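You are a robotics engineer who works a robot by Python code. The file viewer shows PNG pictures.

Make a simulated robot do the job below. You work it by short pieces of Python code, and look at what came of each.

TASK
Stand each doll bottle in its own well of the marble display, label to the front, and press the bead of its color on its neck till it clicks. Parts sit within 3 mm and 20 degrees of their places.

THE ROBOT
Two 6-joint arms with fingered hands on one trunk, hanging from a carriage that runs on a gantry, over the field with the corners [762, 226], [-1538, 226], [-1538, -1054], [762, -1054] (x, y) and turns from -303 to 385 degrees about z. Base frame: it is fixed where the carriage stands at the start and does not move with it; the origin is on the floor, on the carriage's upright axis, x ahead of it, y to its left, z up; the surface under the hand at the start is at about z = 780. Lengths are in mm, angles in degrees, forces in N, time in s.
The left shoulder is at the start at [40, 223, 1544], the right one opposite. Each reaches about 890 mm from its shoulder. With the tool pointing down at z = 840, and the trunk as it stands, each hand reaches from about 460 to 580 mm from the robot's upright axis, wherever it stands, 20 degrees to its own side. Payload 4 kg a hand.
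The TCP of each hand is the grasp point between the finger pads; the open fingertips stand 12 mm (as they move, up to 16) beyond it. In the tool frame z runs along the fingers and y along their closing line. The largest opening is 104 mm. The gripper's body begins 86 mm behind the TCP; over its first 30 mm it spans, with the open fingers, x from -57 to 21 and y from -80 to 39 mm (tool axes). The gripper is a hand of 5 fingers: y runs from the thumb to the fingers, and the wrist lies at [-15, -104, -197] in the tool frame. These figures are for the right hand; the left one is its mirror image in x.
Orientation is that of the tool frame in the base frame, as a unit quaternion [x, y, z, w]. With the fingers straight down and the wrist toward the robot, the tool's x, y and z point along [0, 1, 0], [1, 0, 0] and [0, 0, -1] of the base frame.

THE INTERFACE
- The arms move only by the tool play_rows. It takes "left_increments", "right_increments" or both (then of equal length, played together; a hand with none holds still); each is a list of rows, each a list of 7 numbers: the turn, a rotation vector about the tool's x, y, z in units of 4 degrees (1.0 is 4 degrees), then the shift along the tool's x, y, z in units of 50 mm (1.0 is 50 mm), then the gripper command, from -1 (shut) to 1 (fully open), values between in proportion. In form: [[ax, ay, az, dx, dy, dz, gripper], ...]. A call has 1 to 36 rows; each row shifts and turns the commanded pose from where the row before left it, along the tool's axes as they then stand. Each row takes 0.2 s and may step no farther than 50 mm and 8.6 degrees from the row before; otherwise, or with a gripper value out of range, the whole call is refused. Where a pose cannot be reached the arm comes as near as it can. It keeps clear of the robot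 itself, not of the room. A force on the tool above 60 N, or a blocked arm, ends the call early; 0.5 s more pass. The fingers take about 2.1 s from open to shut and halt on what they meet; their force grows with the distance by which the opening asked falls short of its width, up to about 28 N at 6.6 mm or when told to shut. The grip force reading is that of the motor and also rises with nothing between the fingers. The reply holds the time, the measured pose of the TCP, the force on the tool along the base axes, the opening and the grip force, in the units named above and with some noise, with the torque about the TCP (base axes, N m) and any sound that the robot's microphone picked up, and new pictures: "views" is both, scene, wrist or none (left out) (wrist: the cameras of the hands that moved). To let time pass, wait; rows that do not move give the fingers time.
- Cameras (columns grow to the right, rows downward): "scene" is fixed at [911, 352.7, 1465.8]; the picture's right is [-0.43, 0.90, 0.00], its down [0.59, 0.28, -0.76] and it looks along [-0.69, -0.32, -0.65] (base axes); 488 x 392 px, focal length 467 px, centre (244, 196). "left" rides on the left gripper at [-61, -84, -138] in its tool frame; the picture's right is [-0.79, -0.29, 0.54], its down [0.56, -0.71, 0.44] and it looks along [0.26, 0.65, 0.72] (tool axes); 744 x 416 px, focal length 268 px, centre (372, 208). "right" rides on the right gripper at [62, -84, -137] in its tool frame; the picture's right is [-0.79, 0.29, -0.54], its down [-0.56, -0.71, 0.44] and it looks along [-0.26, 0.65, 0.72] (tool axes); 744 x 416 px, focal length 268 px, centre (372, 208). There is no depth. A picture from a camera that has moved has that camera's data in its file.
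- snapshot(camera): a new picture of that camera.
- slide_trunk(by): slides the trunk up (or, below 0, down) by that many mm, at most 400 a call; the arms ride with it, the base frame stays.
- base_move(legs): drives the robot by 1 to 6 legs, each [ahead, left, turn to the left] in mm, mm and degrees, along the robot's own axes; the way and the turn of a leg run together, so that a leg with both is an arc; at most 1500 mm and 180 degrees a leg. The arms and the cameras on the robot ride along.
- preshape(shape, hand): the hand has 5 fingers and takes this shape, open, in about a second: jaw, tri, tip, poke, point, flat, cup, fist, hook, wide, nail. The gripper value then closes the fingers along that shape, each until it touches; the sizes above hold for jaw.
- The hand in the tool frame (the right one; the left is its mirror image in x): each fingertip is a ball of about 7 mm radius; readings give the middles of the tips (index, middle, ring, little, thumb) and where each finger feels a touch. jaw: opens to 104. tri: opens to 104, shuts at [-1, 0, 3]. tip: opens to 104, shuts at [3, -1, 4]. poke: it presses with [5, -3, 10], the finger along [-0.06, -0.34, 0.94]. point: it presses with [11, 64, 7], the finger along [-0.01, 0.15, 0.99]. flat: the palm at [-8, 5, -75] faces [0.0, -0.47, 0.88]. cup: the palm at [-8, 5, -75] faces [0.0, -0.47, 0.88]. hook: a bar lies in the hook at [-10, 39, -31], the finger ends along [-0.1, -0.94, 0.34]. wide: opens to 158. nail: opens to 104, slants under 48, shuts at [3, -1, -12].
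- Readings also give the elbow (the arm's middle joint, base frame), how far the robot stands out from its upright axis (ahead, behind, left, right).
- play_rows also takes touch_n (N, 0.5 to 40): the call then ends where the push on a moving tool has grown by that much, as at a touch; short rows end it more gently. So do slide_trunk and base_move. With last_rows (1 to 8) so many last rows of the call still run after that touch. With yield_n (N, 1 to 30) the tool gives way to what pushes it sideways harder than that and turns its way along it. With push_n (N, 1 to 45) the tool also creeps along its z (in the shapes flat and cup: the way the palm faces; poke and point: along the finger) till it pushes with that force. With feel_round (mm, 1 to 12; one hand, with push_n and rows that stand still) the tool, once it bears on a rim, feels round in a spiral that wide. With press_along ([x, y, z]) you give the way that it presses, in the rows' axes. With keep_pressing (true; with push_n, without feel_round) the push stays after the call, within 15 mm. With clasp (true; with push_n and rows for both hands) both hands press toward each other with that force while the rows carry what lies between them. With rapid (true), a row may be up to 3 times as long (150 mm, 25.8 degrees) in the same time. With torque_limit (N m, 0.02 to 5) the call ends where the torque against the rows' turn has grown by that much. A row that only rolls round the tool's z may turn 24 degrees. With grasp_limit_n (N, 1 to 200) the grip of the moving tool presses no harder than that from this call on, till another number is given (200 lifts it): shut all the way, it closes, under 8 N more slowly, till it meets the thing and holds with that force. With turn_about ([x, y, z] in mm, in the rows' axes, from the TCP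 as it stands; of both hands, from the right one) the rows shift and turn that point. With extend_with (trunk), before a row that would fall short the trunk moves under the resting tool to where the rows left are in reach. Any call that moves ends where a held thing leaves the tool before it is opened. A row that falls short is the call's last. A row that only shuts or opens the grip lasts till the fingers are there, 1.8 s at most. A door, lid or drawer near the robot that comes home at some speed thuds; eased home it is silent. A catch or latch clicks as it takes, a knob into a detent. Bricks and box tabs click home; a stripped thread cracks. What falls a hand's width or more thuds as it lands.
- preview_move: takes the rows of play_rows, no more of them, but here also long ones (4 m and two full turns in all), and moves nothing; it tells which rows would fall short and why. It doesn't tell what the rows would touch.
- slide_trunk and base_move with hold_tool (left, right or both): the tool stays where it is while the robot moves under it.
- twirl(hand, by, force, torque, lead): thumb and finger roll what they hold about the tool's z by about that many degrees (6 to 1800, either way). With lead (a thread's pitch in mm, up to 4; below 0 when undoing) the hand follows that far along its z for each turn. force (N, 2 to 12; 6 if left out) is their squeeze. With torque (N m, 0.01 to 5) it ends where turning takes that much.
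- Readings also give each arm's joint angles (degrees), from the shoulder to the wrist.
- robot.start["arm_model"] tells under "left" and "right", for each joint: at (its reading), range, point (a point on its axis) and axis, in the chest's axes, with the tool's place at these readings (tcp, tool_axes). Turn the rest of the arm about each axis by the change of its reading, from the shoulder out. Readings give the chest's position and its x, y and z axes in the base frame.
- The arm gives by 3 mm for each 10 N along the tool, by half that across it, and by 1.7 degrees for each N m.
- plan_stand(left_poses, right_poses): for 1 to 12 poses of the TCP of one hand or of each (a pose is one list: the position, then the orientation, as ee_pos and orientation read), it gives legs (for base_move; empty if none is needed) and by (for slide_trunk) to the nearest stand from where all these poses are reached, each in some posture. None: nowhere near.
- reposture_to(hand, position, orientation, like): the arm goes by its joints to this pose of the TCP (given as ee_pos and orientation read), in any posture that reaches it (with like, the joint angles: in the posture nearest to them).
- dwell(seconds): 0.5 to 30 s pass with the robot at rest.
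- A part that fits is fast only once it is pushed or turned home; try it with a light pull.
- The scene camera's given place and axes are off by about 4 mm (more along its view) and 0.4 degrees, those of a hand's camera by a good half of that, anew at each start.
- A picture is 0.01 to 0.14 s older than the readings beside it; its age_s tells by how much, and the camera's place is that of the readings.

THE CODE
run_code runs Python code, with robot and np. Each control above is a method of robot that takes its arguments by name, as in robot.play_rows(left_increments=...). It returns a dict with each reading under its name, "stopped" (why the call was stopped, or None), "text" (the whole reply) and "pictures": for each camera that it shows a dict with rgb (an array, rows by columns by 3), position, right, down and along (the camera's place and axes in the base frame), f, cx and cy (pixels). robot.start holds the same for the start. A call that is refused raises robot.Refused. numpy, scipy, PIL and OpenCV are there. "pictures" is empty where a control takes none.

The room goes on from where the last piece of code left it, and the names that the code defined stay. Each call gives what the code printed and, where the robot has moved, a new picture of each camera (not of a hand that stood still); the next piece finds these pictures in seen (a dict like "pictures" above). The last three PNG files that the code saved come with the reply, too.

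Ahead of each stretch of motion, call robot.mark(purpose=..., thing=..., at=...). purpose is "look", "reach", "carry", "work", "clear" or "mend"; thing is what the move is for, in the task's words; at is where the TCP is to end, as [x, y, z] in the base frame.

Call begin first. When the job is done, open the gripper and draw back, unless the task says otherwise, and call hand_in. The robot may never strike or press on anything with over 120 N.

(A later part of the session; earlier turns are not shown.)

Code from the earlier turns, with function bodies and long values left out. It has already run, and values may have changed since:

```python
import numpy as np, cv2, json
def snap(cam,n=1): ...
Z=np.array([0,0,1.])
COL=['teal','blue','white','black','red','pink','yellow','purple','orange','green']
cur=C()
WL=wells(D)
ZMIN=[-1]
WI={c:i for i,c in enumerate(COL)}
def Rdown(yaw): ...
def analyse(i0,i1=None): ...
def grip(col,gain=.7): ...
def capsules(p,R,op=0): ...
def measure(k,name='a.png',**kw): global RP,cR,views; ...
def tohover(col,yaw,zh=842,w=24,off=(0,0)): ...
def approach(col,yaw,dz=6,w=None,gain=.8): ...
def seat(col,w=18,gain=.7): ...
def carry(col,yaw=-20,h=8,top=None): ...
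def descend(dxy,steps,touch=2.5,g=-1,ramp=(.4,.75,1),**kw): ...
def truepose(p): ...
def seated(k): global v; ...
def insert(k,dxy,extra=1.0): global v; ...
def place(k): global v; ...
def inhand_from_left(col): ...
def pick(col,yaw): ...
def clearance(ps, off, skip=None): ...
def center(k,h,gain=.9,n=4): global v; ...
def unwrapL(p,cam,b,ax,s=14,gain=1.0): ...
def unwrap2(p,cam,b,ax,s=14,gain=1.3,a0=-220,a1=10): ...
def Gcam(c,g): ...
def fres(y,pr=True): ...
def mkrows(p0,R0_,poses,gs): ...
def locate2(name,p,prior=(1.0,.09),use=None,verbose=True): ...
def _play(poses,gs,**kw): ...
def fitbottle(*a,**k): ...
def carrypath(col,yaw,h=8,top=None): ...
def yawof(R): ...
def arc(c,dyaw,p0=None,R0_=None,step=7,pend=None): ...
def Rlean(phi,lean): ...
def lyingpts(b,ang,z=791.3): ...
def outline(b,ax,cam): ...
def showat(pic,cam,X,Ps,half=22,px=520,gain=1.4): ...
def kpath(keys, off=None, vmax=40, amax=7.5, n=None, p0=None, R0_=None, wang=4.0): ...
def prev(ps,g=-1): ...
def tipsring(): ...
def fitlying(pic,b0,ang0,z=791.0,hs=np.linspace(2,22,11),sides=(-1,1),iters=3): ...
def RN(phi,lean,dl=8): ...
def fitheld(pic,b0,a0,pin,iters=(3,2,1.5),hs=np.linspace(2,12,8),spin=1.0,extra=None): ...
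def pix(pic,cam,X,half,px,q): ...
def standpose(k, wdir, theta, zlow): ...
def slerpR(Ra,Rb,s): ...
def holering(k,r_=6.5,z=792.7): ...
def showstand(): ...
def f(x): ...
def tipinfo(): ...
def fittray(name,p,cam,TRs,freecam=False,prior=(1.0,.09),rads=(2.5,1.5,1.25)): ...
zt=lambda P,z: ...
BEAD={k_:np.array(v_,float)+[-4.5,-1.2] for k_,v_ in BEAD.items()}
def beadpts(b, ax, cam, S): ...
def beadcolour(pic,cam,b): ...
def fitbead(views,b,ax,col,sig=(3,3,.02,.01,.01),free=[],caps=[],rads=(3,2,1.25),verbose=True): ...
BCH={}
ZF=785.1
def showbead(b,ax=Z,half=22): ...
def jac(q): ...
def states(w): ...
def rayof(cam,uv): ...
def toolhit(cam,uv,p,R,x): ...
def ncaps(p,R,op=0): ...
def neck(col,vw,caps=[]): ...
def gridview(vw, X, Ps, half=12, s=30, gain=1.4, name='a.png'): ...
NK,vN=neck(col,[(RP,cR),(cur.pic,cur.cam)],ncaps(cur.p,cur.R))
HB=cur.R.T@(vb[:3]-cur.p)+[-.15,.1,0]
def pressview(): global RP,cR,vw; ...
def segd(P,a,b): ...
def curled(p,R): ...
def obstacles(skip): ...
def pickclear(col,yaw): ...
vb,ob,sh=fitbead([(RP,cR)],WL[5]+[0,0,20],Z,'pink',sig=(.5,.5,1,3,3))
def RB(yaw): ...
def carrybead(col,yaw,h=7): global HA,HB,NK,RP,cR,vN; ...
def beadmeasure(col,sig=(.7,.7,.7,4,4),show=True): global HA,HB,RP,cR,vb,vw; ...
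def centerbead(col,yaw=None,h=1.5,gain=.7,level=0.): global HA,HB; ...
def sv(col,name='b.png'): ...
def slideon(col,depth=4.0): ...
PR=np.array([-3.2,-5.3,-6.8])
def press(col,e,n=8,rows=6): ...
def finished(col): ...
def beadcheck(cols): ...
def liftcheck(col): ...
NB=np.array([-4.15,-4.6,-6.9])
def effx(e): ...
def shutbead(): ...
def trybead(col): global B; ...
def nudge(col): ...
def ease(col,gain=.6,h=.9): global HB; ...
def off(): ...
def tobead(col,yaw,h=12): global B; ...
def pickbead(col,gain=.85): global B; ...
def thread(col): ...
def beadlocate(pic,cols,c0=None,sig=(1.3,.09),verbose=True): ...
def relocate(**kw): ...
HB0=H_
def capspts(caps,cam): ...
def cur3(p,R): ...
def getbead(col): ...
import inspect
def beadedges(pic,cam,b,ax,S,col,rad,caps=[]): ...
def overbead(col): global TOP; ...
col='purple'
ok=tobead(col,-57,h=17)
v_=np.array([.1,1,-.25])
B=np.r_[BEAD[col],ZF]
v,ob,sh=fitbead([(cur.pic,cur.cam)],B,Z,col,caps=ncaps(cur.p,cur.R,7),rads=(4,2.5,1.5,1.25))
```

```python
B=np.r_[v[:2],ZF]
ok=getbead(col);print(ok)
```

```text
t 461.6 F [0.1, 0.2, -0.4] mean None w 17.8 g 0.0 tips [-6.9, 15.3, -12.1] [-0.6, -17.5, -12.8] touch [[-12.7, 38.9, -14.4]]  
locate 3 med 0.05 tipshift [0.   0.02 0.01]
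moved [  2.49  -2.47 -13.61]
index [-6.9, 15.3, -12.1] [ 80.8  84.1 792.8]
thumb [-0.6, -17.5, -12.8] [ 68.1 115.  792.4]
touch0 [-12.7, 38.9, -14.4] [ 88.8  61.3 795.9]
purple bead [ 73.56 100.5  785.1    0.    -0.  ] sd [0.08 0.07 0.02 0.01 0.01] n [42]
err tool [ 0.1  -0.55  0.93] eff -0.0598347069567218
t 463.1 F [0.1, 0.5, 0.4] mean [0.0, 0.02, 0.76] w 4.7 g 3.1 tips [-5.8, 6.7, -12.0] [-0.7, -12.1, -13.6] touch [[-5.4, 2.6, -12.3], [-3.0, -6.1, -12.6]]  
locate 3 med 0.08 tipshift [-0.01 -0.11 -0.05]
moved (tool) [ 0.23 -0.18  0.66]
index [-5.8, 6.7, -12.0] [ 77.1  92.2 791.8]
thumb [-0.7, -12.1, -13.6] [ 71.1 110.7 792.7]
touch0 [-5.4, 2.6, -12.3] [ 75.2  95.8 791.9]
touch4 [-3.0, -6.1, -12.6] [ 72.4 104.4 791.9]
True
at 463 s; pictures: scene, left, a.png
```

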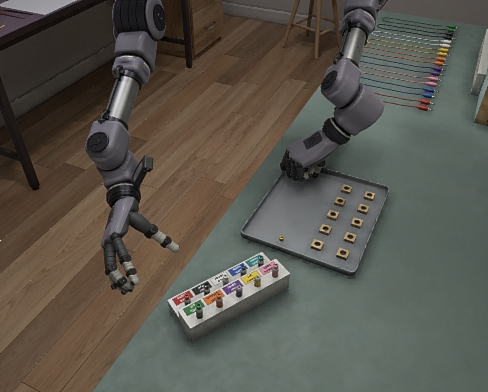

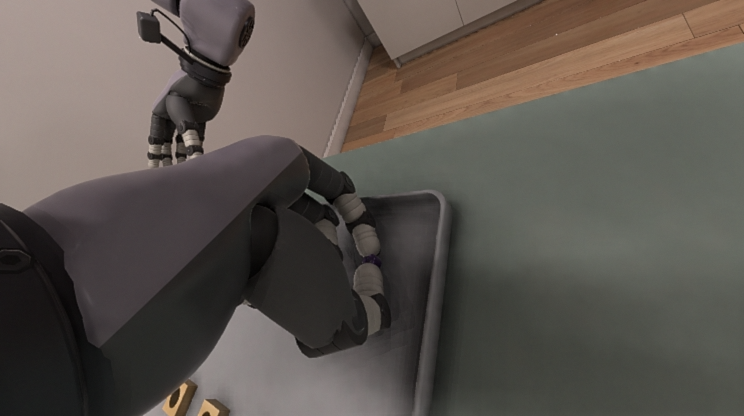

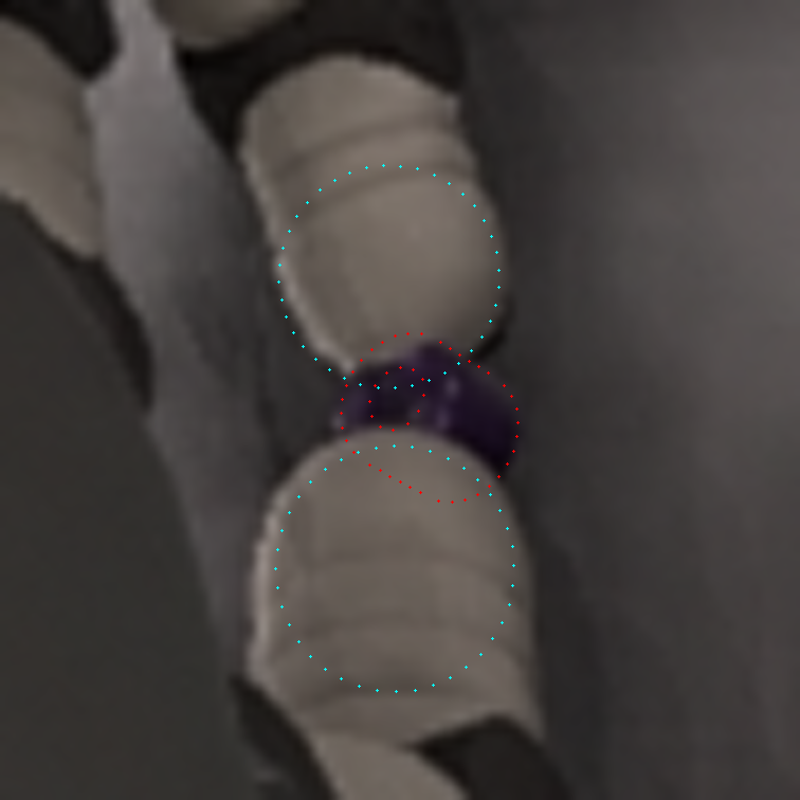

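```python
carrybead(col,-42)
```

```text
rows 17
t 467.1 F [-0.2, -0.1, 0.7] mean [0.41, -0.3, 0.31] w 4.6 g 3.7 tips [-5.8, 6.7, -12.0] [-0.7, -12.1, -13.6] touch [[-4.9, 1.5, -11.9], [-3.2, -6.5, -13.1]]  
locate 199 med 0.17 tipshift [ 0.64 -0.01  0.95]
true err [ 1.8  -1.77 -0.98]
neck tip - well [-0.39  0.46 26.04] tilt [-0.14  0.28] n [37, 15]
purple bead [466.19 128.49 855.46   2.17   4.92] sd [0.17 0.13 0.07 1.93 1.34] n [25, 24]
bead - neck [ 1.04 -2.67  6.05] hand says [ 2.23 -2.22  6.  ] in tool [-4.54 -5.37 -6.69] [5.09 1.96]
at 467 s; pictures: scene, left, a.png
```

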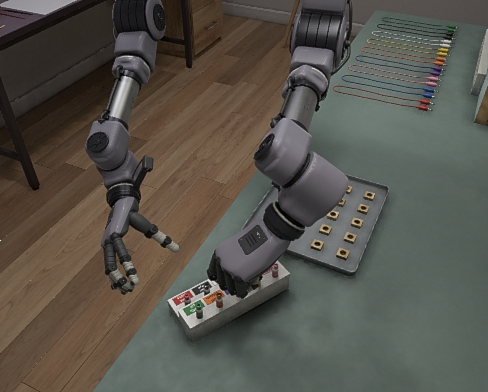

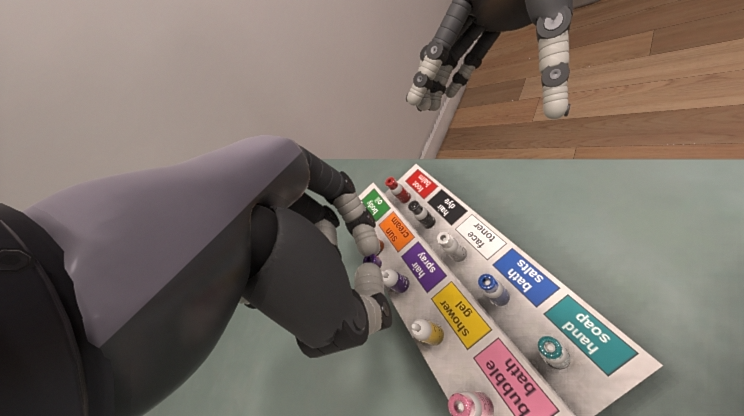

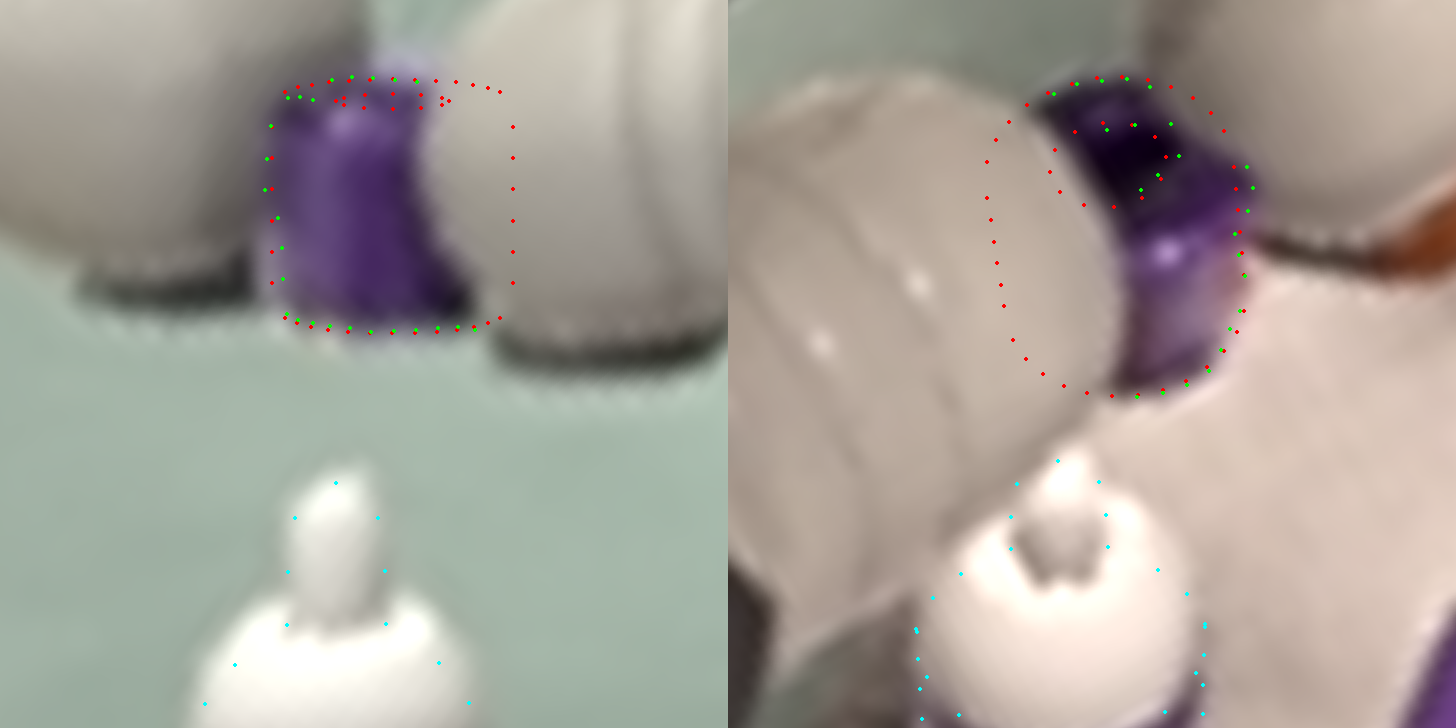

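```python
NK=NK+[.1,-.25,0]
ok=thread(col);print(ok)
```

```text
t 468.6 F [0.6, 0.2, 0.2] mean None w 4.6 g 3.7 tips [-5.8, 6.7, -12.0] [-0.7, -12.1, -13.6] touch [[-4.7, 2.3, -11.4], [-3.2, -5.9, -12.8]]  
locate 203 med 0.19 tipshift [-1.13 -0.64  1.85]
[22.3, 0.1, 0.0, 63.6, 35.5, -63.1, -62.1]
purple bead [463.63 131.03 851.25   1.98   5.74] sd [0.14 0.11 0.07 1.59 1.15] n [26, 22]
bead - neck [-1.62  0.11  1.85] hand says [-1.32  0.14  2.  ] in tool [-4.47 -5.43 -6.53] [5.58 1.22]
off 1.5034538698333229
t 469.4 F [0.6, -0.3, 0.2] mean None w 4.6 g 3.7 tips [-5.8, 6.7, -12.0] [-0.7, -12.1, -13.6] touch [[-5.2, 2.2, -12.2], [-3.4, -6.0, -13.0]]  
locate 199 med 0.19 tipshift [-0.13 -0.38 -0.27]
moved [ 1.59 -0.41 -1.48]
purple bead [465.11 130.77 849.94   1.31   5.2 ] sd [0.16 0.11 0.07 1.86 1.2 ] n [24, 19]
bead - neck [-0.14 -0.15  0.54] hand says [ 0.13 -0.28  0.45] in tool [-4.44 -5.61 -6.71] [4.68 1.12]
off 0.2034649073822865
t 471.2 F [0.3, 0.0, -0.6] mean None w 5.1 g 2.9 tips [-5.8, 6.7, -12.0] [-0.7, -12.1, -13.6] touch [[-4.9, 2.4, -13.0], [-3.2, -6.1, -12.5]]  
locate 190 med 0.18 tipshift [-0.06 -1.34  0.77]
moved [-0.13 -0.05 -4.03]
purple bead [465.32 130.84 846.33  -1.61   3.5 ] sd [0.16 0.12 0.07 1.99 1.46] n [25, 21]
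bead - neck [ 0.07 -0.07 -3.07] hand says [-0.   -0.35 -3.58] in tool [-4.11 -5.43 -7.11] [1.55 0.03]
True
at 471 s; pictures: scene, left, a.png
```

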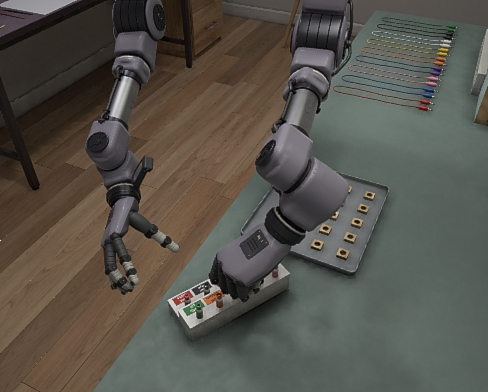

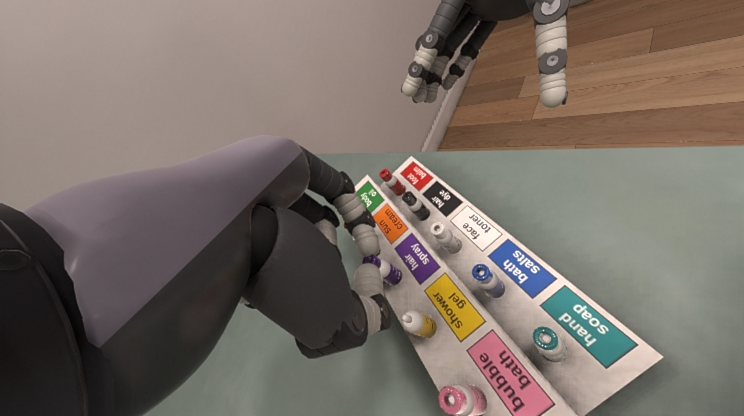

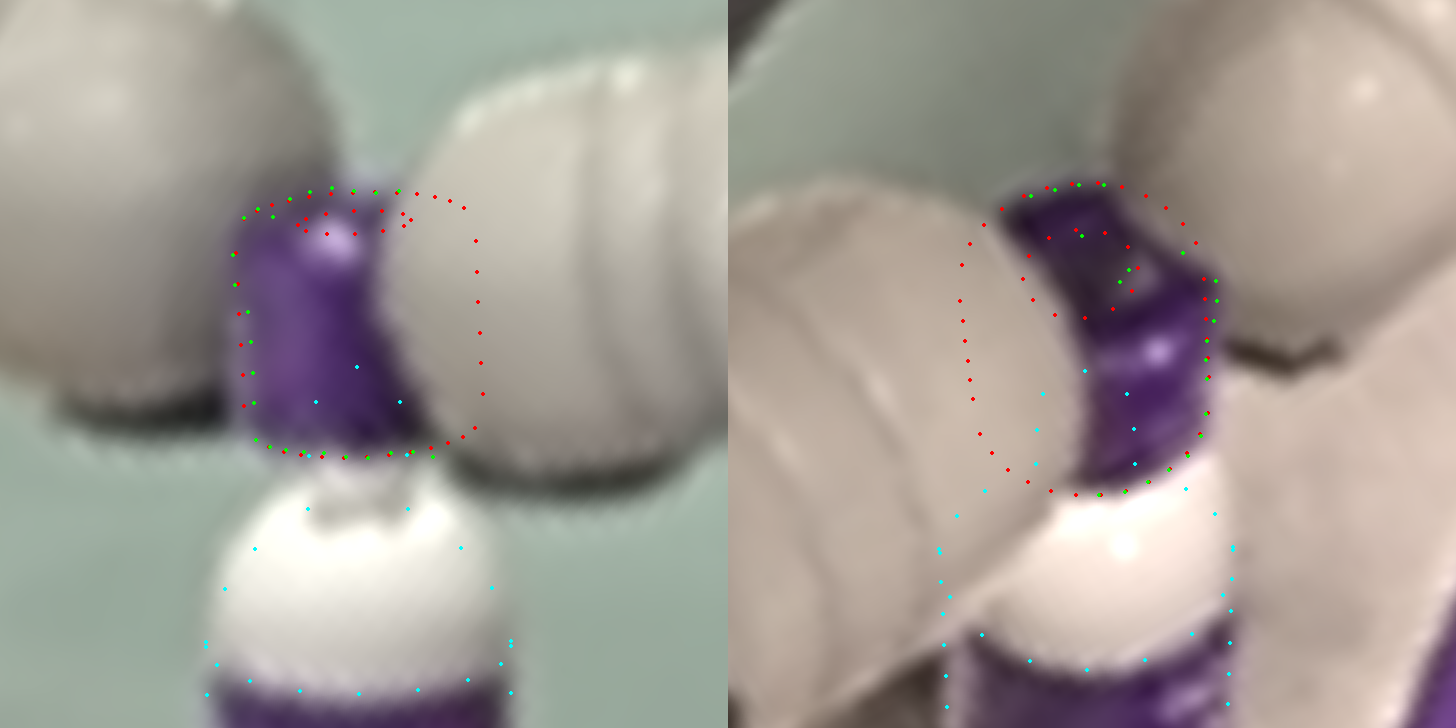

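```python
ok,e=overbead(col); print(ok,e)
if ok: print(press(col,e))
```

```text
t 474.6 F [-0.1, -0.6, 0.3] mean None w 0.2 g 4.7 tips [-5.6, 2.7, -11.9] [-0.6, -7.3, -12.5] touch []  
locate 200 med 0.19 tipshift [-1.05 -0.4   0.45]
press point - aim [ 1.74 -0.54  3.99] tool [ 0.77  1.9  -3.87]
bead - neck [ 0.14  0.05 -4.83] tilt [1.55 2.79]
True [ 1.74 -0.54  3.99]
t 475.9 F [-1.2, 0.5, 8.5] mean [-1.19, -0.27, 7.61] w 0.2 g 4.5 tips [-6.4, 1.4, -12.8] [-0.1, -7.2, -13.5] touch [[-3.1, -3.5, -7.7]]  ['heard: snap']
locate 203 med 0.21 tipshift [0.43 1.66 0.28]
moved [ 0.09  1.14 -6.47]
index [-6.4, 1.4, -12.8] [466.7 126.5 857.6]
thumb [-0.1, -7.2, -13.5] [464.5 136.9 857.7]
touch4 [-3.1, -3.5, -7.7] [465.5 132.  852.1]
True
at 476 s; pictures: scene, left, a.png
```

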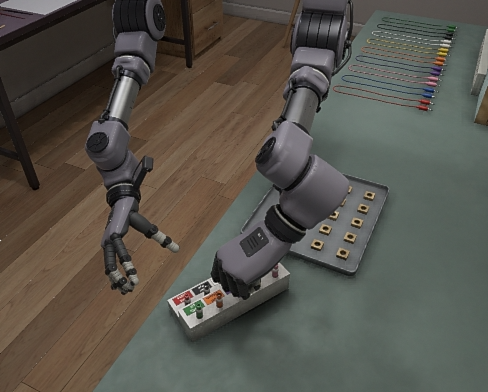

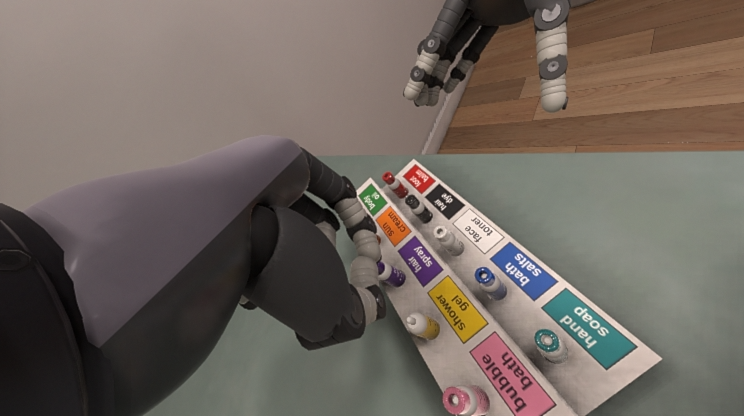

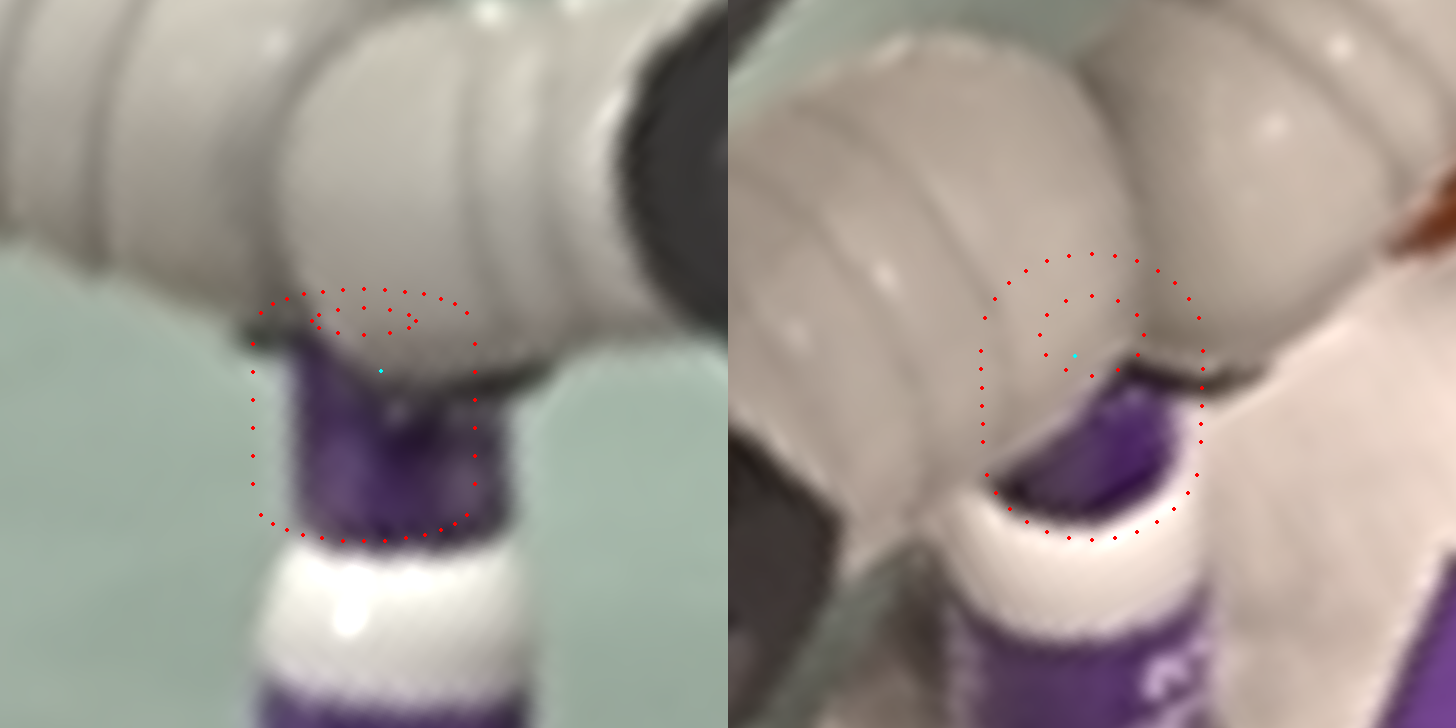

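```python
finished('purple');col='yellow'
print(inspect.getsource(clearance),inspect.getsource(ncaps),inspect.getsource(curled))
t=np.linspace(0,2*np.pi,16,endpoint=False);ring=np.c_[np.cos(t),np.sin(t),0*t]
def nbclear(k,yaw,zb=21.6,g=0):
    Rg=Rdown(yaw);p=WL[k]+[0,0,zb]-Rg@HB0;out={}
    for c_ in COL:
        if WI[c_]==k: continue
        P=np.vstack([WL[WI[c_]]+[0,0,z]+4.3*ring for z in (22,25,28.3)]+[WL[WI[c_]]+[0,0,15]+5.7*ring])
        d=min((segd(P,a,b)-r).min() for a,b,r in ncaps(p,Rg,g)+curled(p,Rg))
        if d<12: out[c_]=round(float(d),1)
    return out
for y in (0,-10,-20,-38,-42,-46,-50,-54,-58,-62): print(y,nbclear(6,y),nbclear(6,y,g=5))
print('purple ref',nbclear(7,-42))
```

```text
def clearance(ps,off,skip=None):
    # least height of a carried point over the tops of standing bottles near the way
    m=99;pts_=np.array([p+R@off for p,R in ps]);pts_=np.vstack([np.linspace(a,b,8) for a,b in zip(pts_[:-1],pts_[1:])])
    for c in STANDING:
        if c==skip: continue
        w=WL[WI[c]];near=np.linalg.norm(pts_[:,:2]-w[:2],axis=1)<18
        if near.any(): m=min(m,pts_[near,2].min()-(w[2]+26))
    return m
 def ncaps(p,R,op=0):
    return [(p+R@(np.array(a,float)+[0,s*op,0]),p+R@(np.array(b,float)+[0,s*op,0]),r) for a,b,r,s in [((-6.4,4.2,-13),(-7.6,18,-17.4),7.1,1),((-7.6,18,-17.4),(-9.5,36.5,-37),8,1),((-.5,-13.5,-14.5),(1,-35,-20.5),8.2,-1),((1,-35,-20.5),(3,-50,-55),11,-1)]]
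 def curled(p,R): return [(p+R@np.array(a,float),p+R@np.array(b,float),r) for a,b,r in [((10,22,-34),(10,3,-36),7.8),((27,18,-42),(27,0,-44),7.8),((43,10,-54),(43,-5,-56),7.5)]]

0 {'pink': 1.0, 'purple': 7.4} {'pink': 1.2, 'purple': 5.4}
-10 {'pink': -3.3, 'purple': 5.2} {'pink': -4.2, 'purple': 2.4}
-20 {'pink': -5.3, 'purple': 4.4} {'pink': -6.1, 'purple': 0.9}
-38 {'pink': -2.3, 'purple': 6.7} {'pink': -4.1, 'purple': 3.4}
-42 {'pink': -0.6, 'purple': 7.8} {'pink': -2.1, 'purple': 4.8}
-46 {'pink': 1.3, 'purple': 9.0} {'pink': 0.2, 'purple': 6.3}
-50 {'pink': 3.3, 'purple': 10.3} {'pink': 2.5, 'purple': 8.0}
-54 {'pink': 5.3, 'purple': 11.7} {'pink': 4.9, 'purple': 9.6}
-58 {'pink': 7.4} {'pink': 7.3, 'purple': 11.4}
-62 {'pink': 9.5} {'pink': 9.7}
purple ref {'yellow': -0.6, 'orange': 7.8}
at 476 s; pictures: none, as the robot has not moved
```

```python
for y in (-52,-55):
    Rg=Rdown(y)
    pp=[(WL[6]+[0,0,z]-Rg@HB0,Rg) for z in (45,33,21)]+[(WL[6]+[-.9,0,28]-Rg@PR,Rg)]
    print(y,prev(pp))
Rg=RB(-58);print(prev([(np.r_[BEAD[col],ZF+60]-Rg@NB,Rg),(np.r_[BEAD[col],ZF]-Rg@NB,Rg)]))
# display end face clearance at the pick
u_=(WL[1]-WL[0]);u_/=np.linalg.norm(u_);n_=np.cross(Z,u_)
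Pd=np.array([WL[0]-u_*26+n_*s+[0,0,z] for s in np.arange(-35,62,4) for z in (-15,0,20)])
p_=np.r_[BEAD[col],ZF]-Rg@NB
print('display',min((segd(Pd,a,b)-r).min() for a,b,r in ncaps(p_,Rg,6)+curled(p_,Rg)))
ok=tobead(col,-58,h=17);print(ok);beadcheck(['purple','orange'])
```

```text
-52 every row is in reach
-55 every row is in reach
every row is in reach
display 18.073383593248263
rows 9 clearance 36.24138967435795 pick clearance 7.457467074080268
t 478.2 F [0.2, 0.7, -0.2] mean [0.29, 0.3, -0.03] w 18.5 g 0.1 tips [-6.2, 15.3, -11.5] [0.1, -16.7, -13.3] touch []  
locate 10 med 0.08 tipshift [0.36 0.87 0.08]
true err [-1.81 -1.28 -1.19]
yellow bead [281.42 136.33 785.1   -0.    -0.  ] sd [0.06 0.05 0.02 0.01 0.01] n [46]
bead moved [ 0.03 -0.  ] err tool [ 0.19 -1.24 17.96]
True
purple bead - well [-0.08  0.14 20.1 ]
orange bead - well [ 0.38 -0.04 20.29]
purple foot - well [-0.11  0.12 -9.63] tilt [0.37 2.12]
orange foot - well [-0.04  0.02 -9.51] tilt [-0.62  0.36]
at 478 s; pictures: scene, left, a.png, c.png
```

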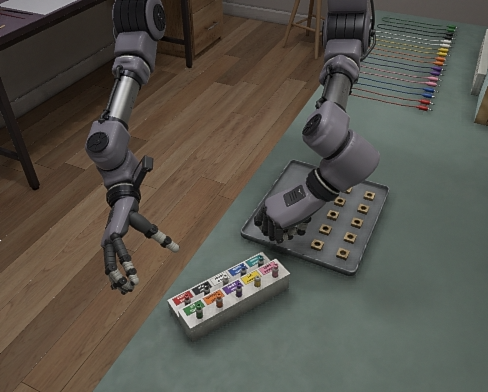

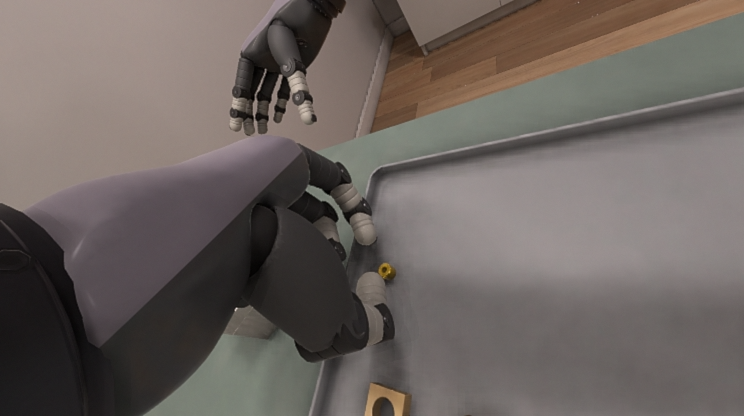

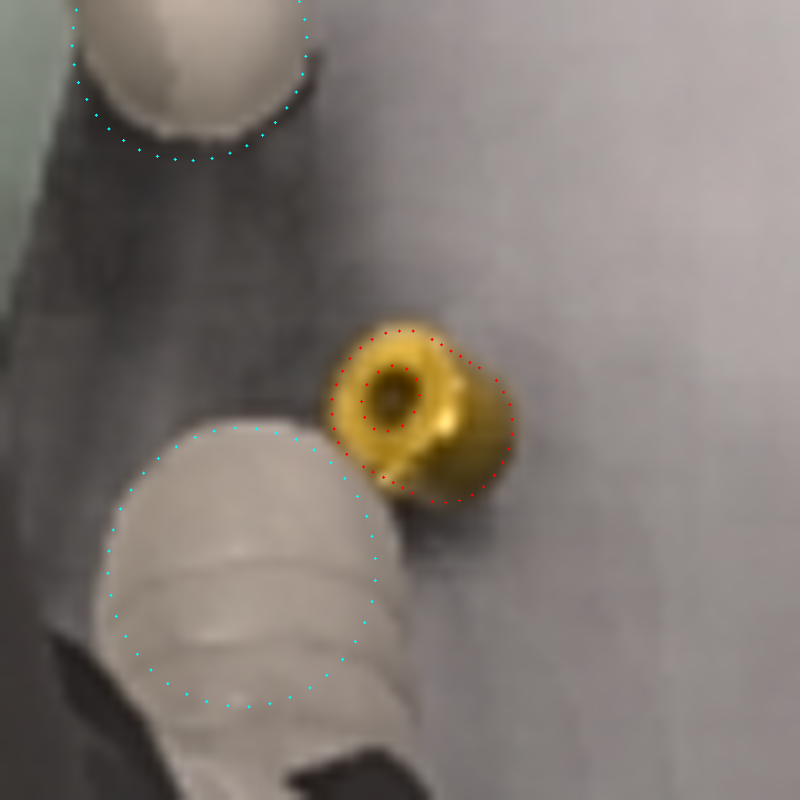

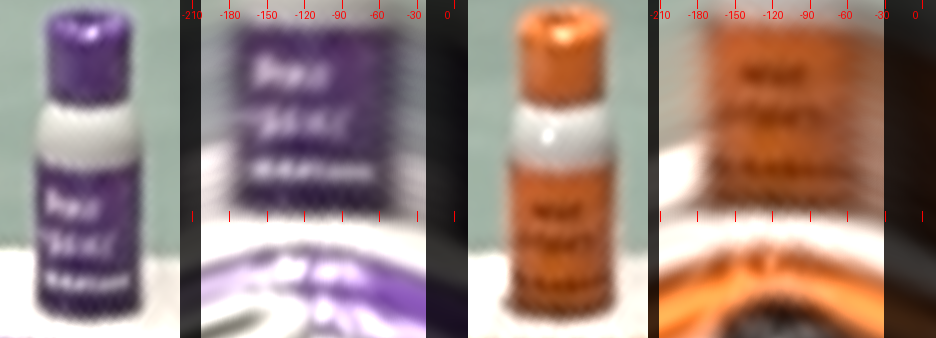

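```python
ok=getbead(col);print(ok)
```

```text
t 480.6 F [0.2, 1.2, 0.4] mean None w 19.0 g 0.1 tips [-6.2, 15.3, -11.5] [0.1, -16.7, -13.3] touch [[-4.4, -12.2, -4.7]] STOP:stopped in row 9 (left hand): the force on the tool changed by as much as was asked; the commanded pose now lies on the row's line, as far along as the tool got 
locate 11 med 0.11 tipshift [ 0.47 -1.16 -0.23]
moved [  0.48   3.12 -18.2 ]
index [-6.2, 15.3, -11.5] [289.3 123.  791. ]
thumb [0.1, -16.7, -13.3] [277.6 153.5 791.8]
touch4 [-4.4, -12.2, -4.7] [276.3 147.1 783.4]
yellow bead [281.37 136.7  785.1   -0.    -0.  ] sd [0.06 0.05 0.02 0.01 0.01] n [50]
err tool [-1.65  1.38 -0.16] eff -1.2619093487635729
t 481.6 F [0.2, 0.3, 0.2] mean None w 19.0 g 0.1 tips [-6.2, 15.3, -11.5] [-1.0, -18.0, -12.7] touch []  
locate 10 med 0.07 tipshift [-0.02  0.75 -0.28]
yellow bead [281.42 136.27 785.1   -0.    -0.  ] sd [0.06 0.05 0.02 0.01 0.01] n [50]
err tool [1.17 0.59 1.31] eff 1.3302176540571349
False
at 482 s; pictures: scene, left, a.png
```

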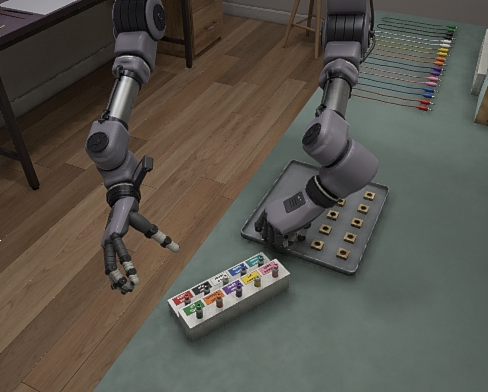

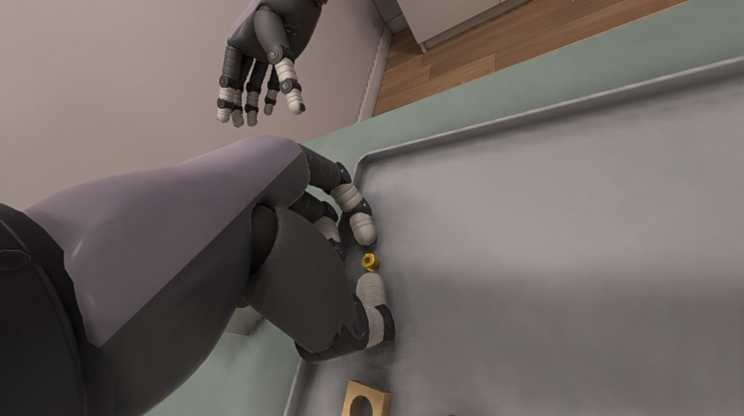

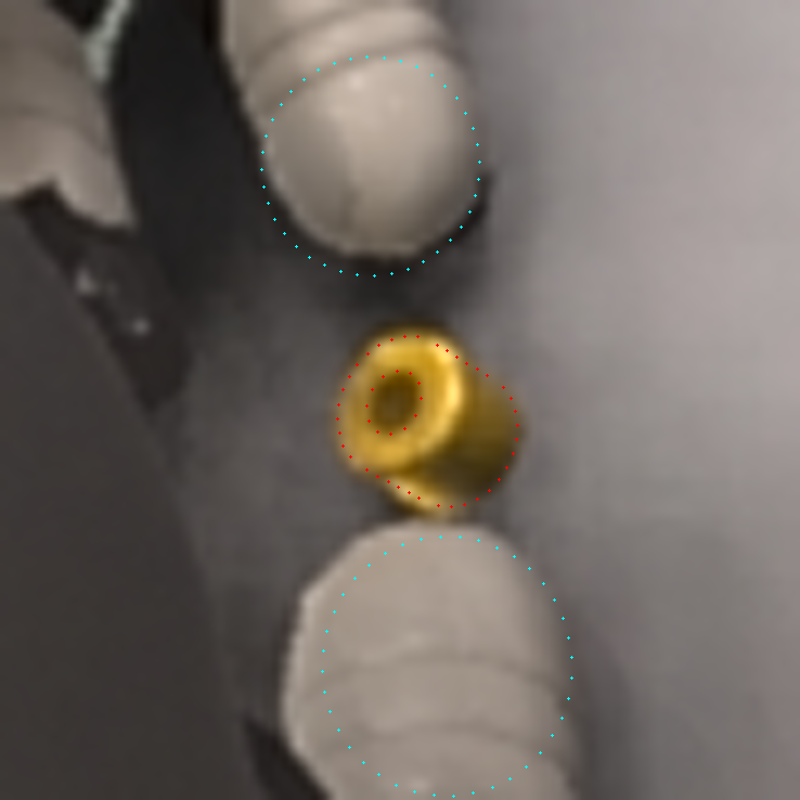

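```python
e=cur.R.T@(B-cur.p)-NB
r=descend((cur.R@(e*[.75,.4,0]))[:2],[.15,.35,.35,.35],touch=1.8,g=cur.g,ramp=(.5,.9,1));ok=trybead(col);print(ok)
```

```text
t 483.1 F [-1.0, -0.3, 1.4] mean None w 19.1 g 0.0 tips [-6.2, 15.3, -11.5] [0.4, -16.8, -12.5] touch [[-5.5, -13.5, -4.7]] STOP:stopped in row 4 (left hand): the force on the tool changed by as much as was asked; the commanded pose now lies on the row's line, as far along as the tool got 
locate 10 med 0.07 tipshift [-1.3  -0.4  -1.13]
moved [ 1.84  0.74 -1.01]
yellow bead [281.51 136.43 785.1   -0.    -0.  ] sd [0.06 0.05 0.02 0.01 0.01] n [48]
err tool [-0.63  0.18  0.29] eff -0.5795381359128702
t 484.6 F [-0.7, 0.0, -0.4] mean [-0.22, 0.01, 0.32] w 4.1 g 3.5 tips [-5.2, 5.7, -11.5] [0.0, -12.6, -12.8] touch [[-3.9, 2.0, -12.5], [-2.9, -7.5, -13.3]]  
locate 9 med 0.07 tipshift [-0.39  0.17 -0.43]
moved (tool) [-0.86  0.84 -0.02]
index [-5.2, 5.7, -11.5] [284.7 128.7 791.3]
thumb [0.0, -12.6, -12.8] [279.4 147.  792. ]
touch0 [-3.9, 2.0, -12.5] [283.8 132.5 792.1]
touch4 [-2.9, -7.5, -13.3] [279.6 141.1 792.6]
True
at 485 s; pictures: scene, left, a.png
```

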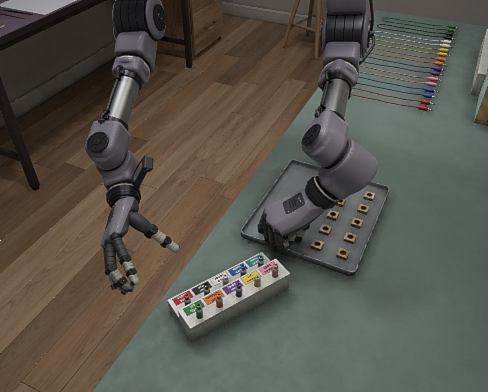

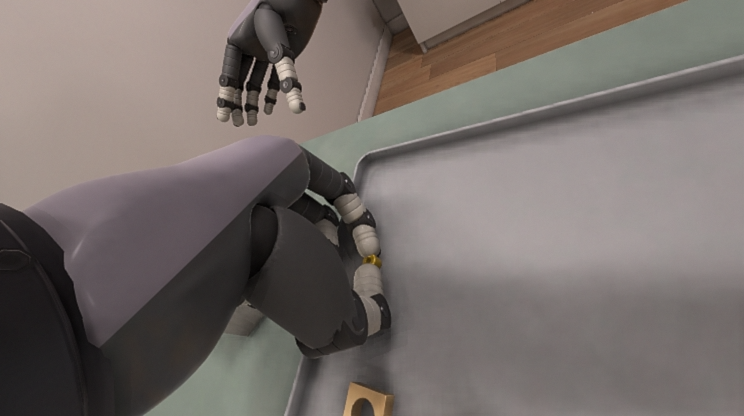

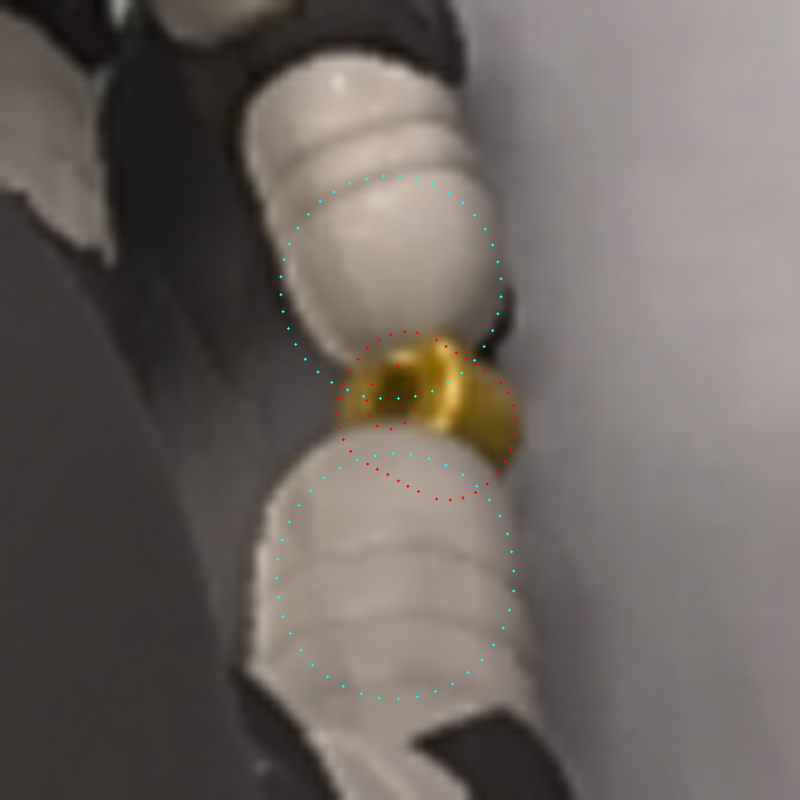

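```python
carrybead(col,-54)
```

```text
rows 8
t 486.8 F [0.3, -0.3, 0.4] mean [-0.08, -0.01, -0.27] w 4.0 g 3.6 tips [-5.2, 5.7, -11.5] [0.0, -12.6, -12.8] touch [[-3.9, 1.6, -12.7], [-2.2, -5.4, -12.9]]  
locate 161 med 0.22 tipshift [-0.35  0.88 -0.87]
true err [-0.66  0.92  0.42]
neck tip - well [ 0.21  0.32 26.03] tilt [-0.29  0.17] n [48, 40]
yellow bead [431.14 151.84 856.91  -0.47   1.56] sd [0.13 0.14 0.09 1.73 1.6 ] n [17, 25]
bead - neck [-1.91  1.38  7.52] hand says [-0.86  0.64  7.39] in tool [-3.81 -6.   -6.81] [0.51 2.52]
at 487 s; pictures: scene, left, a.png
```

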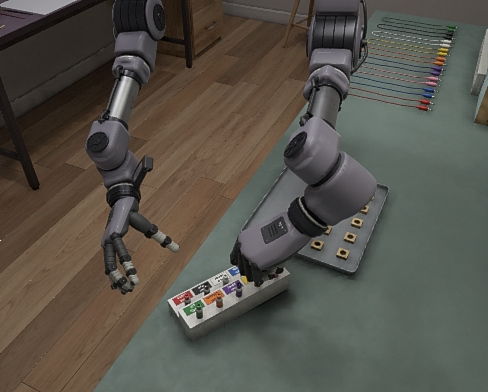

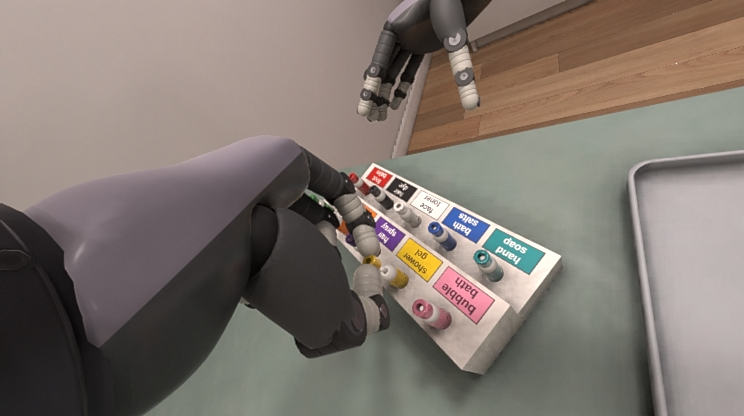

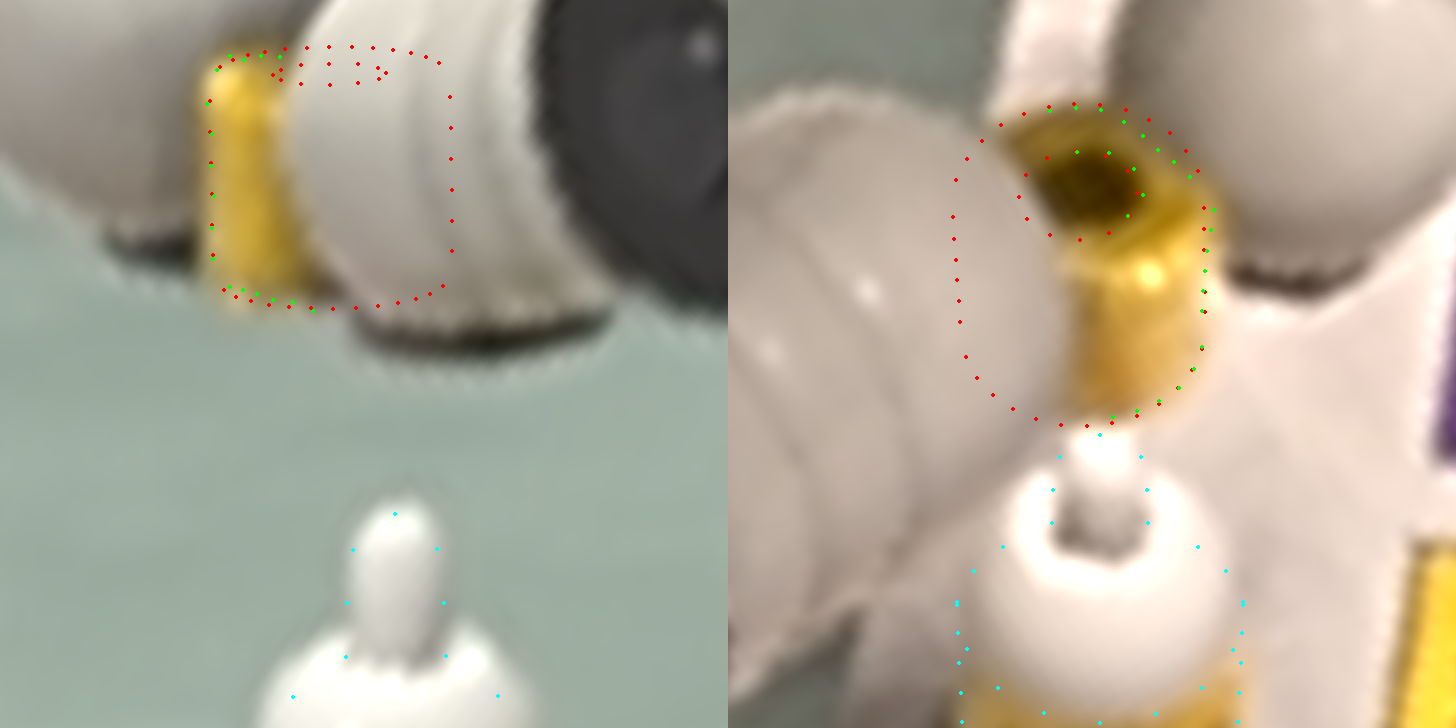

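```python
ok=thread(col);print(ok)
```

```text
t 488.3 F [-0.5, -0.1, 0.7] mean None w 4.0 g 3.6 tips [-5.2, 5.7, -11.5] [0.0, -12.6, -12.8] touch [[-3.7, 2.2, -12.0], [-2.4, -6.8, -13.6]]  
locate 159 med 0.23 tipshift [-0.94  0.14 -0.56]
[21.4, 4.3, 0.0, 65.1, 43.2, -71.8, -73.7]
yellow bead [432.29 150.69 849.9    0.55   2.4 ] sd [0.12 0.13 0.08 1.52 1.43] n [19, 25]
bead - neck [-0.75  0.23  0.52] hand says [-0.44  0.23  0.52] in tool [-3.97 -5.88 -6.77] [1.85 2.28]
off 0.668761543714374
t 490.0 F [0.5, 0.1, -0.3] mean None w 4.6 g 3.1 tips [-5.2, 5.7, -11.5] [-1.3, -11.5, -13.8] touch [[-4.6, 2.6, -12.3], [-2.8, -7.3, -13.8]]  
locate 156 med 0.22 tipshift [-0.11 -0.54  1.64]
moved [ 0.5  -1.11 -3.35]
yellow bead [432.52 148.78 846.89  -1.38   8.29] sd [0.12 0.12 0.09 1.78 1.4 ] n [19, 24]
bead - neck [-0.53 -1.68 -2.49] hand says [ 0.05 -0.89 -2.84] in tool [-4.64 -5.37 -7.09] [ 3.91 -3.6 ]
False
at 490 s; pictures: scene, left, a.png
```

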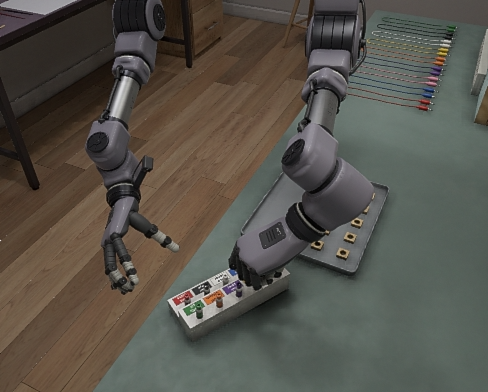

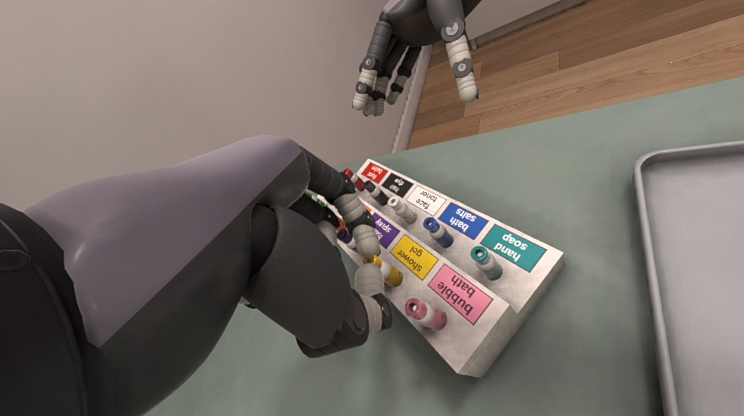

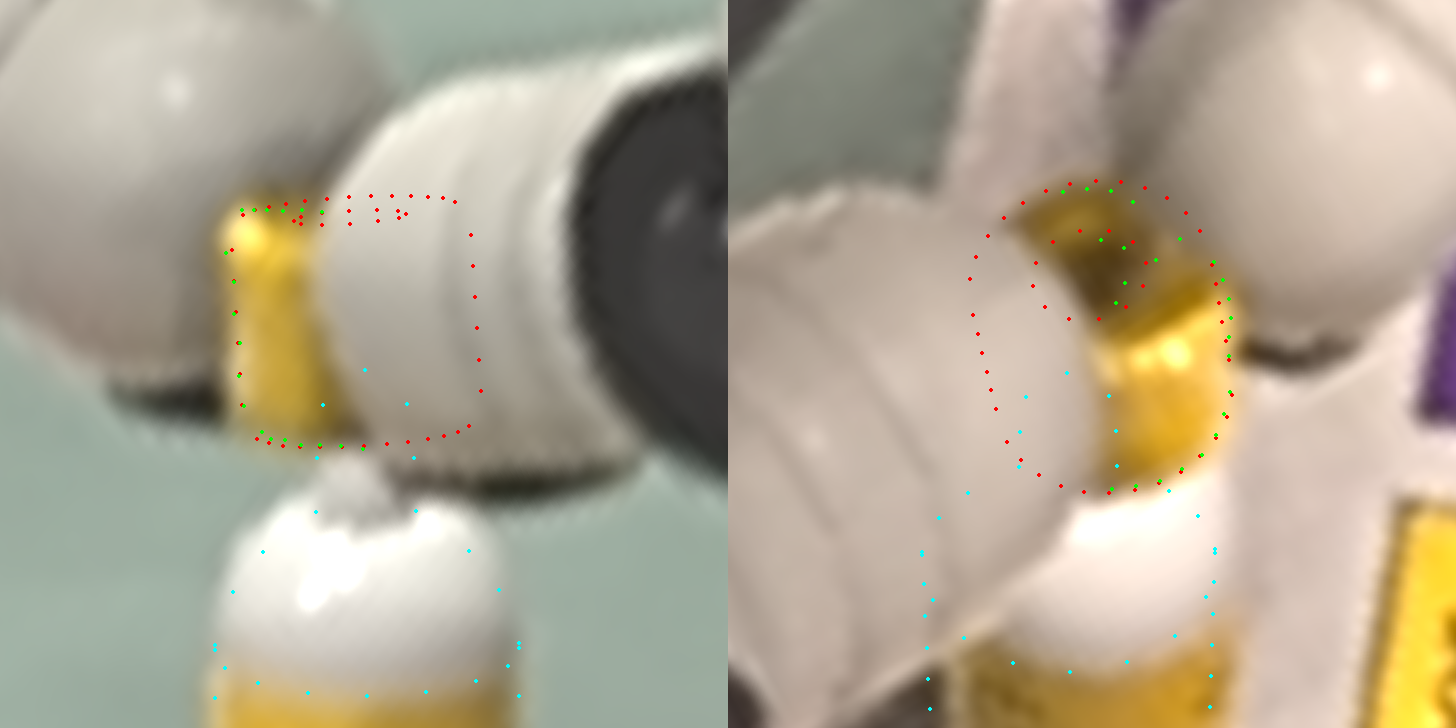

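```python
b=.5*vb[:3]+.5*(cur.p+cur.R@HB);e=NK-b
r=descend(e[:2]*.7,[.3,.5,.5],touch=2.5,ramp=(.55,.9,1));beadmeasure(col,sig=(.7,.7,1.2,4,4))
```

```text
t 491.1 F [-0.1, 0.0, 0.7] mean None w 4.6 g 2.9 tips [-5.2, 5.7, -11.5] [-1.3, -11.5, -13.8] touch [[-4.8, 2.0, -11.3], [-2.7, -7.0, -12.9]]  
locate 160 med 0.23 tipshift [ 0.71 -0.03  0.18]
moved [ 0.14  1.81 -2.12]
yellow bead [432.83 150.66 844.51  -3.27   4.38] sd [0.13 0.14 0.1  1.8  1.57] n [18, 21]
bead - neck [-0.22  0.2  -4.87] hand says [ 0.19  0.93 -4.96] in tool [-4.47 -5.34 -6.83] [ 0.05 -1.53]
at 491 s; pictures: scene, a.png
```

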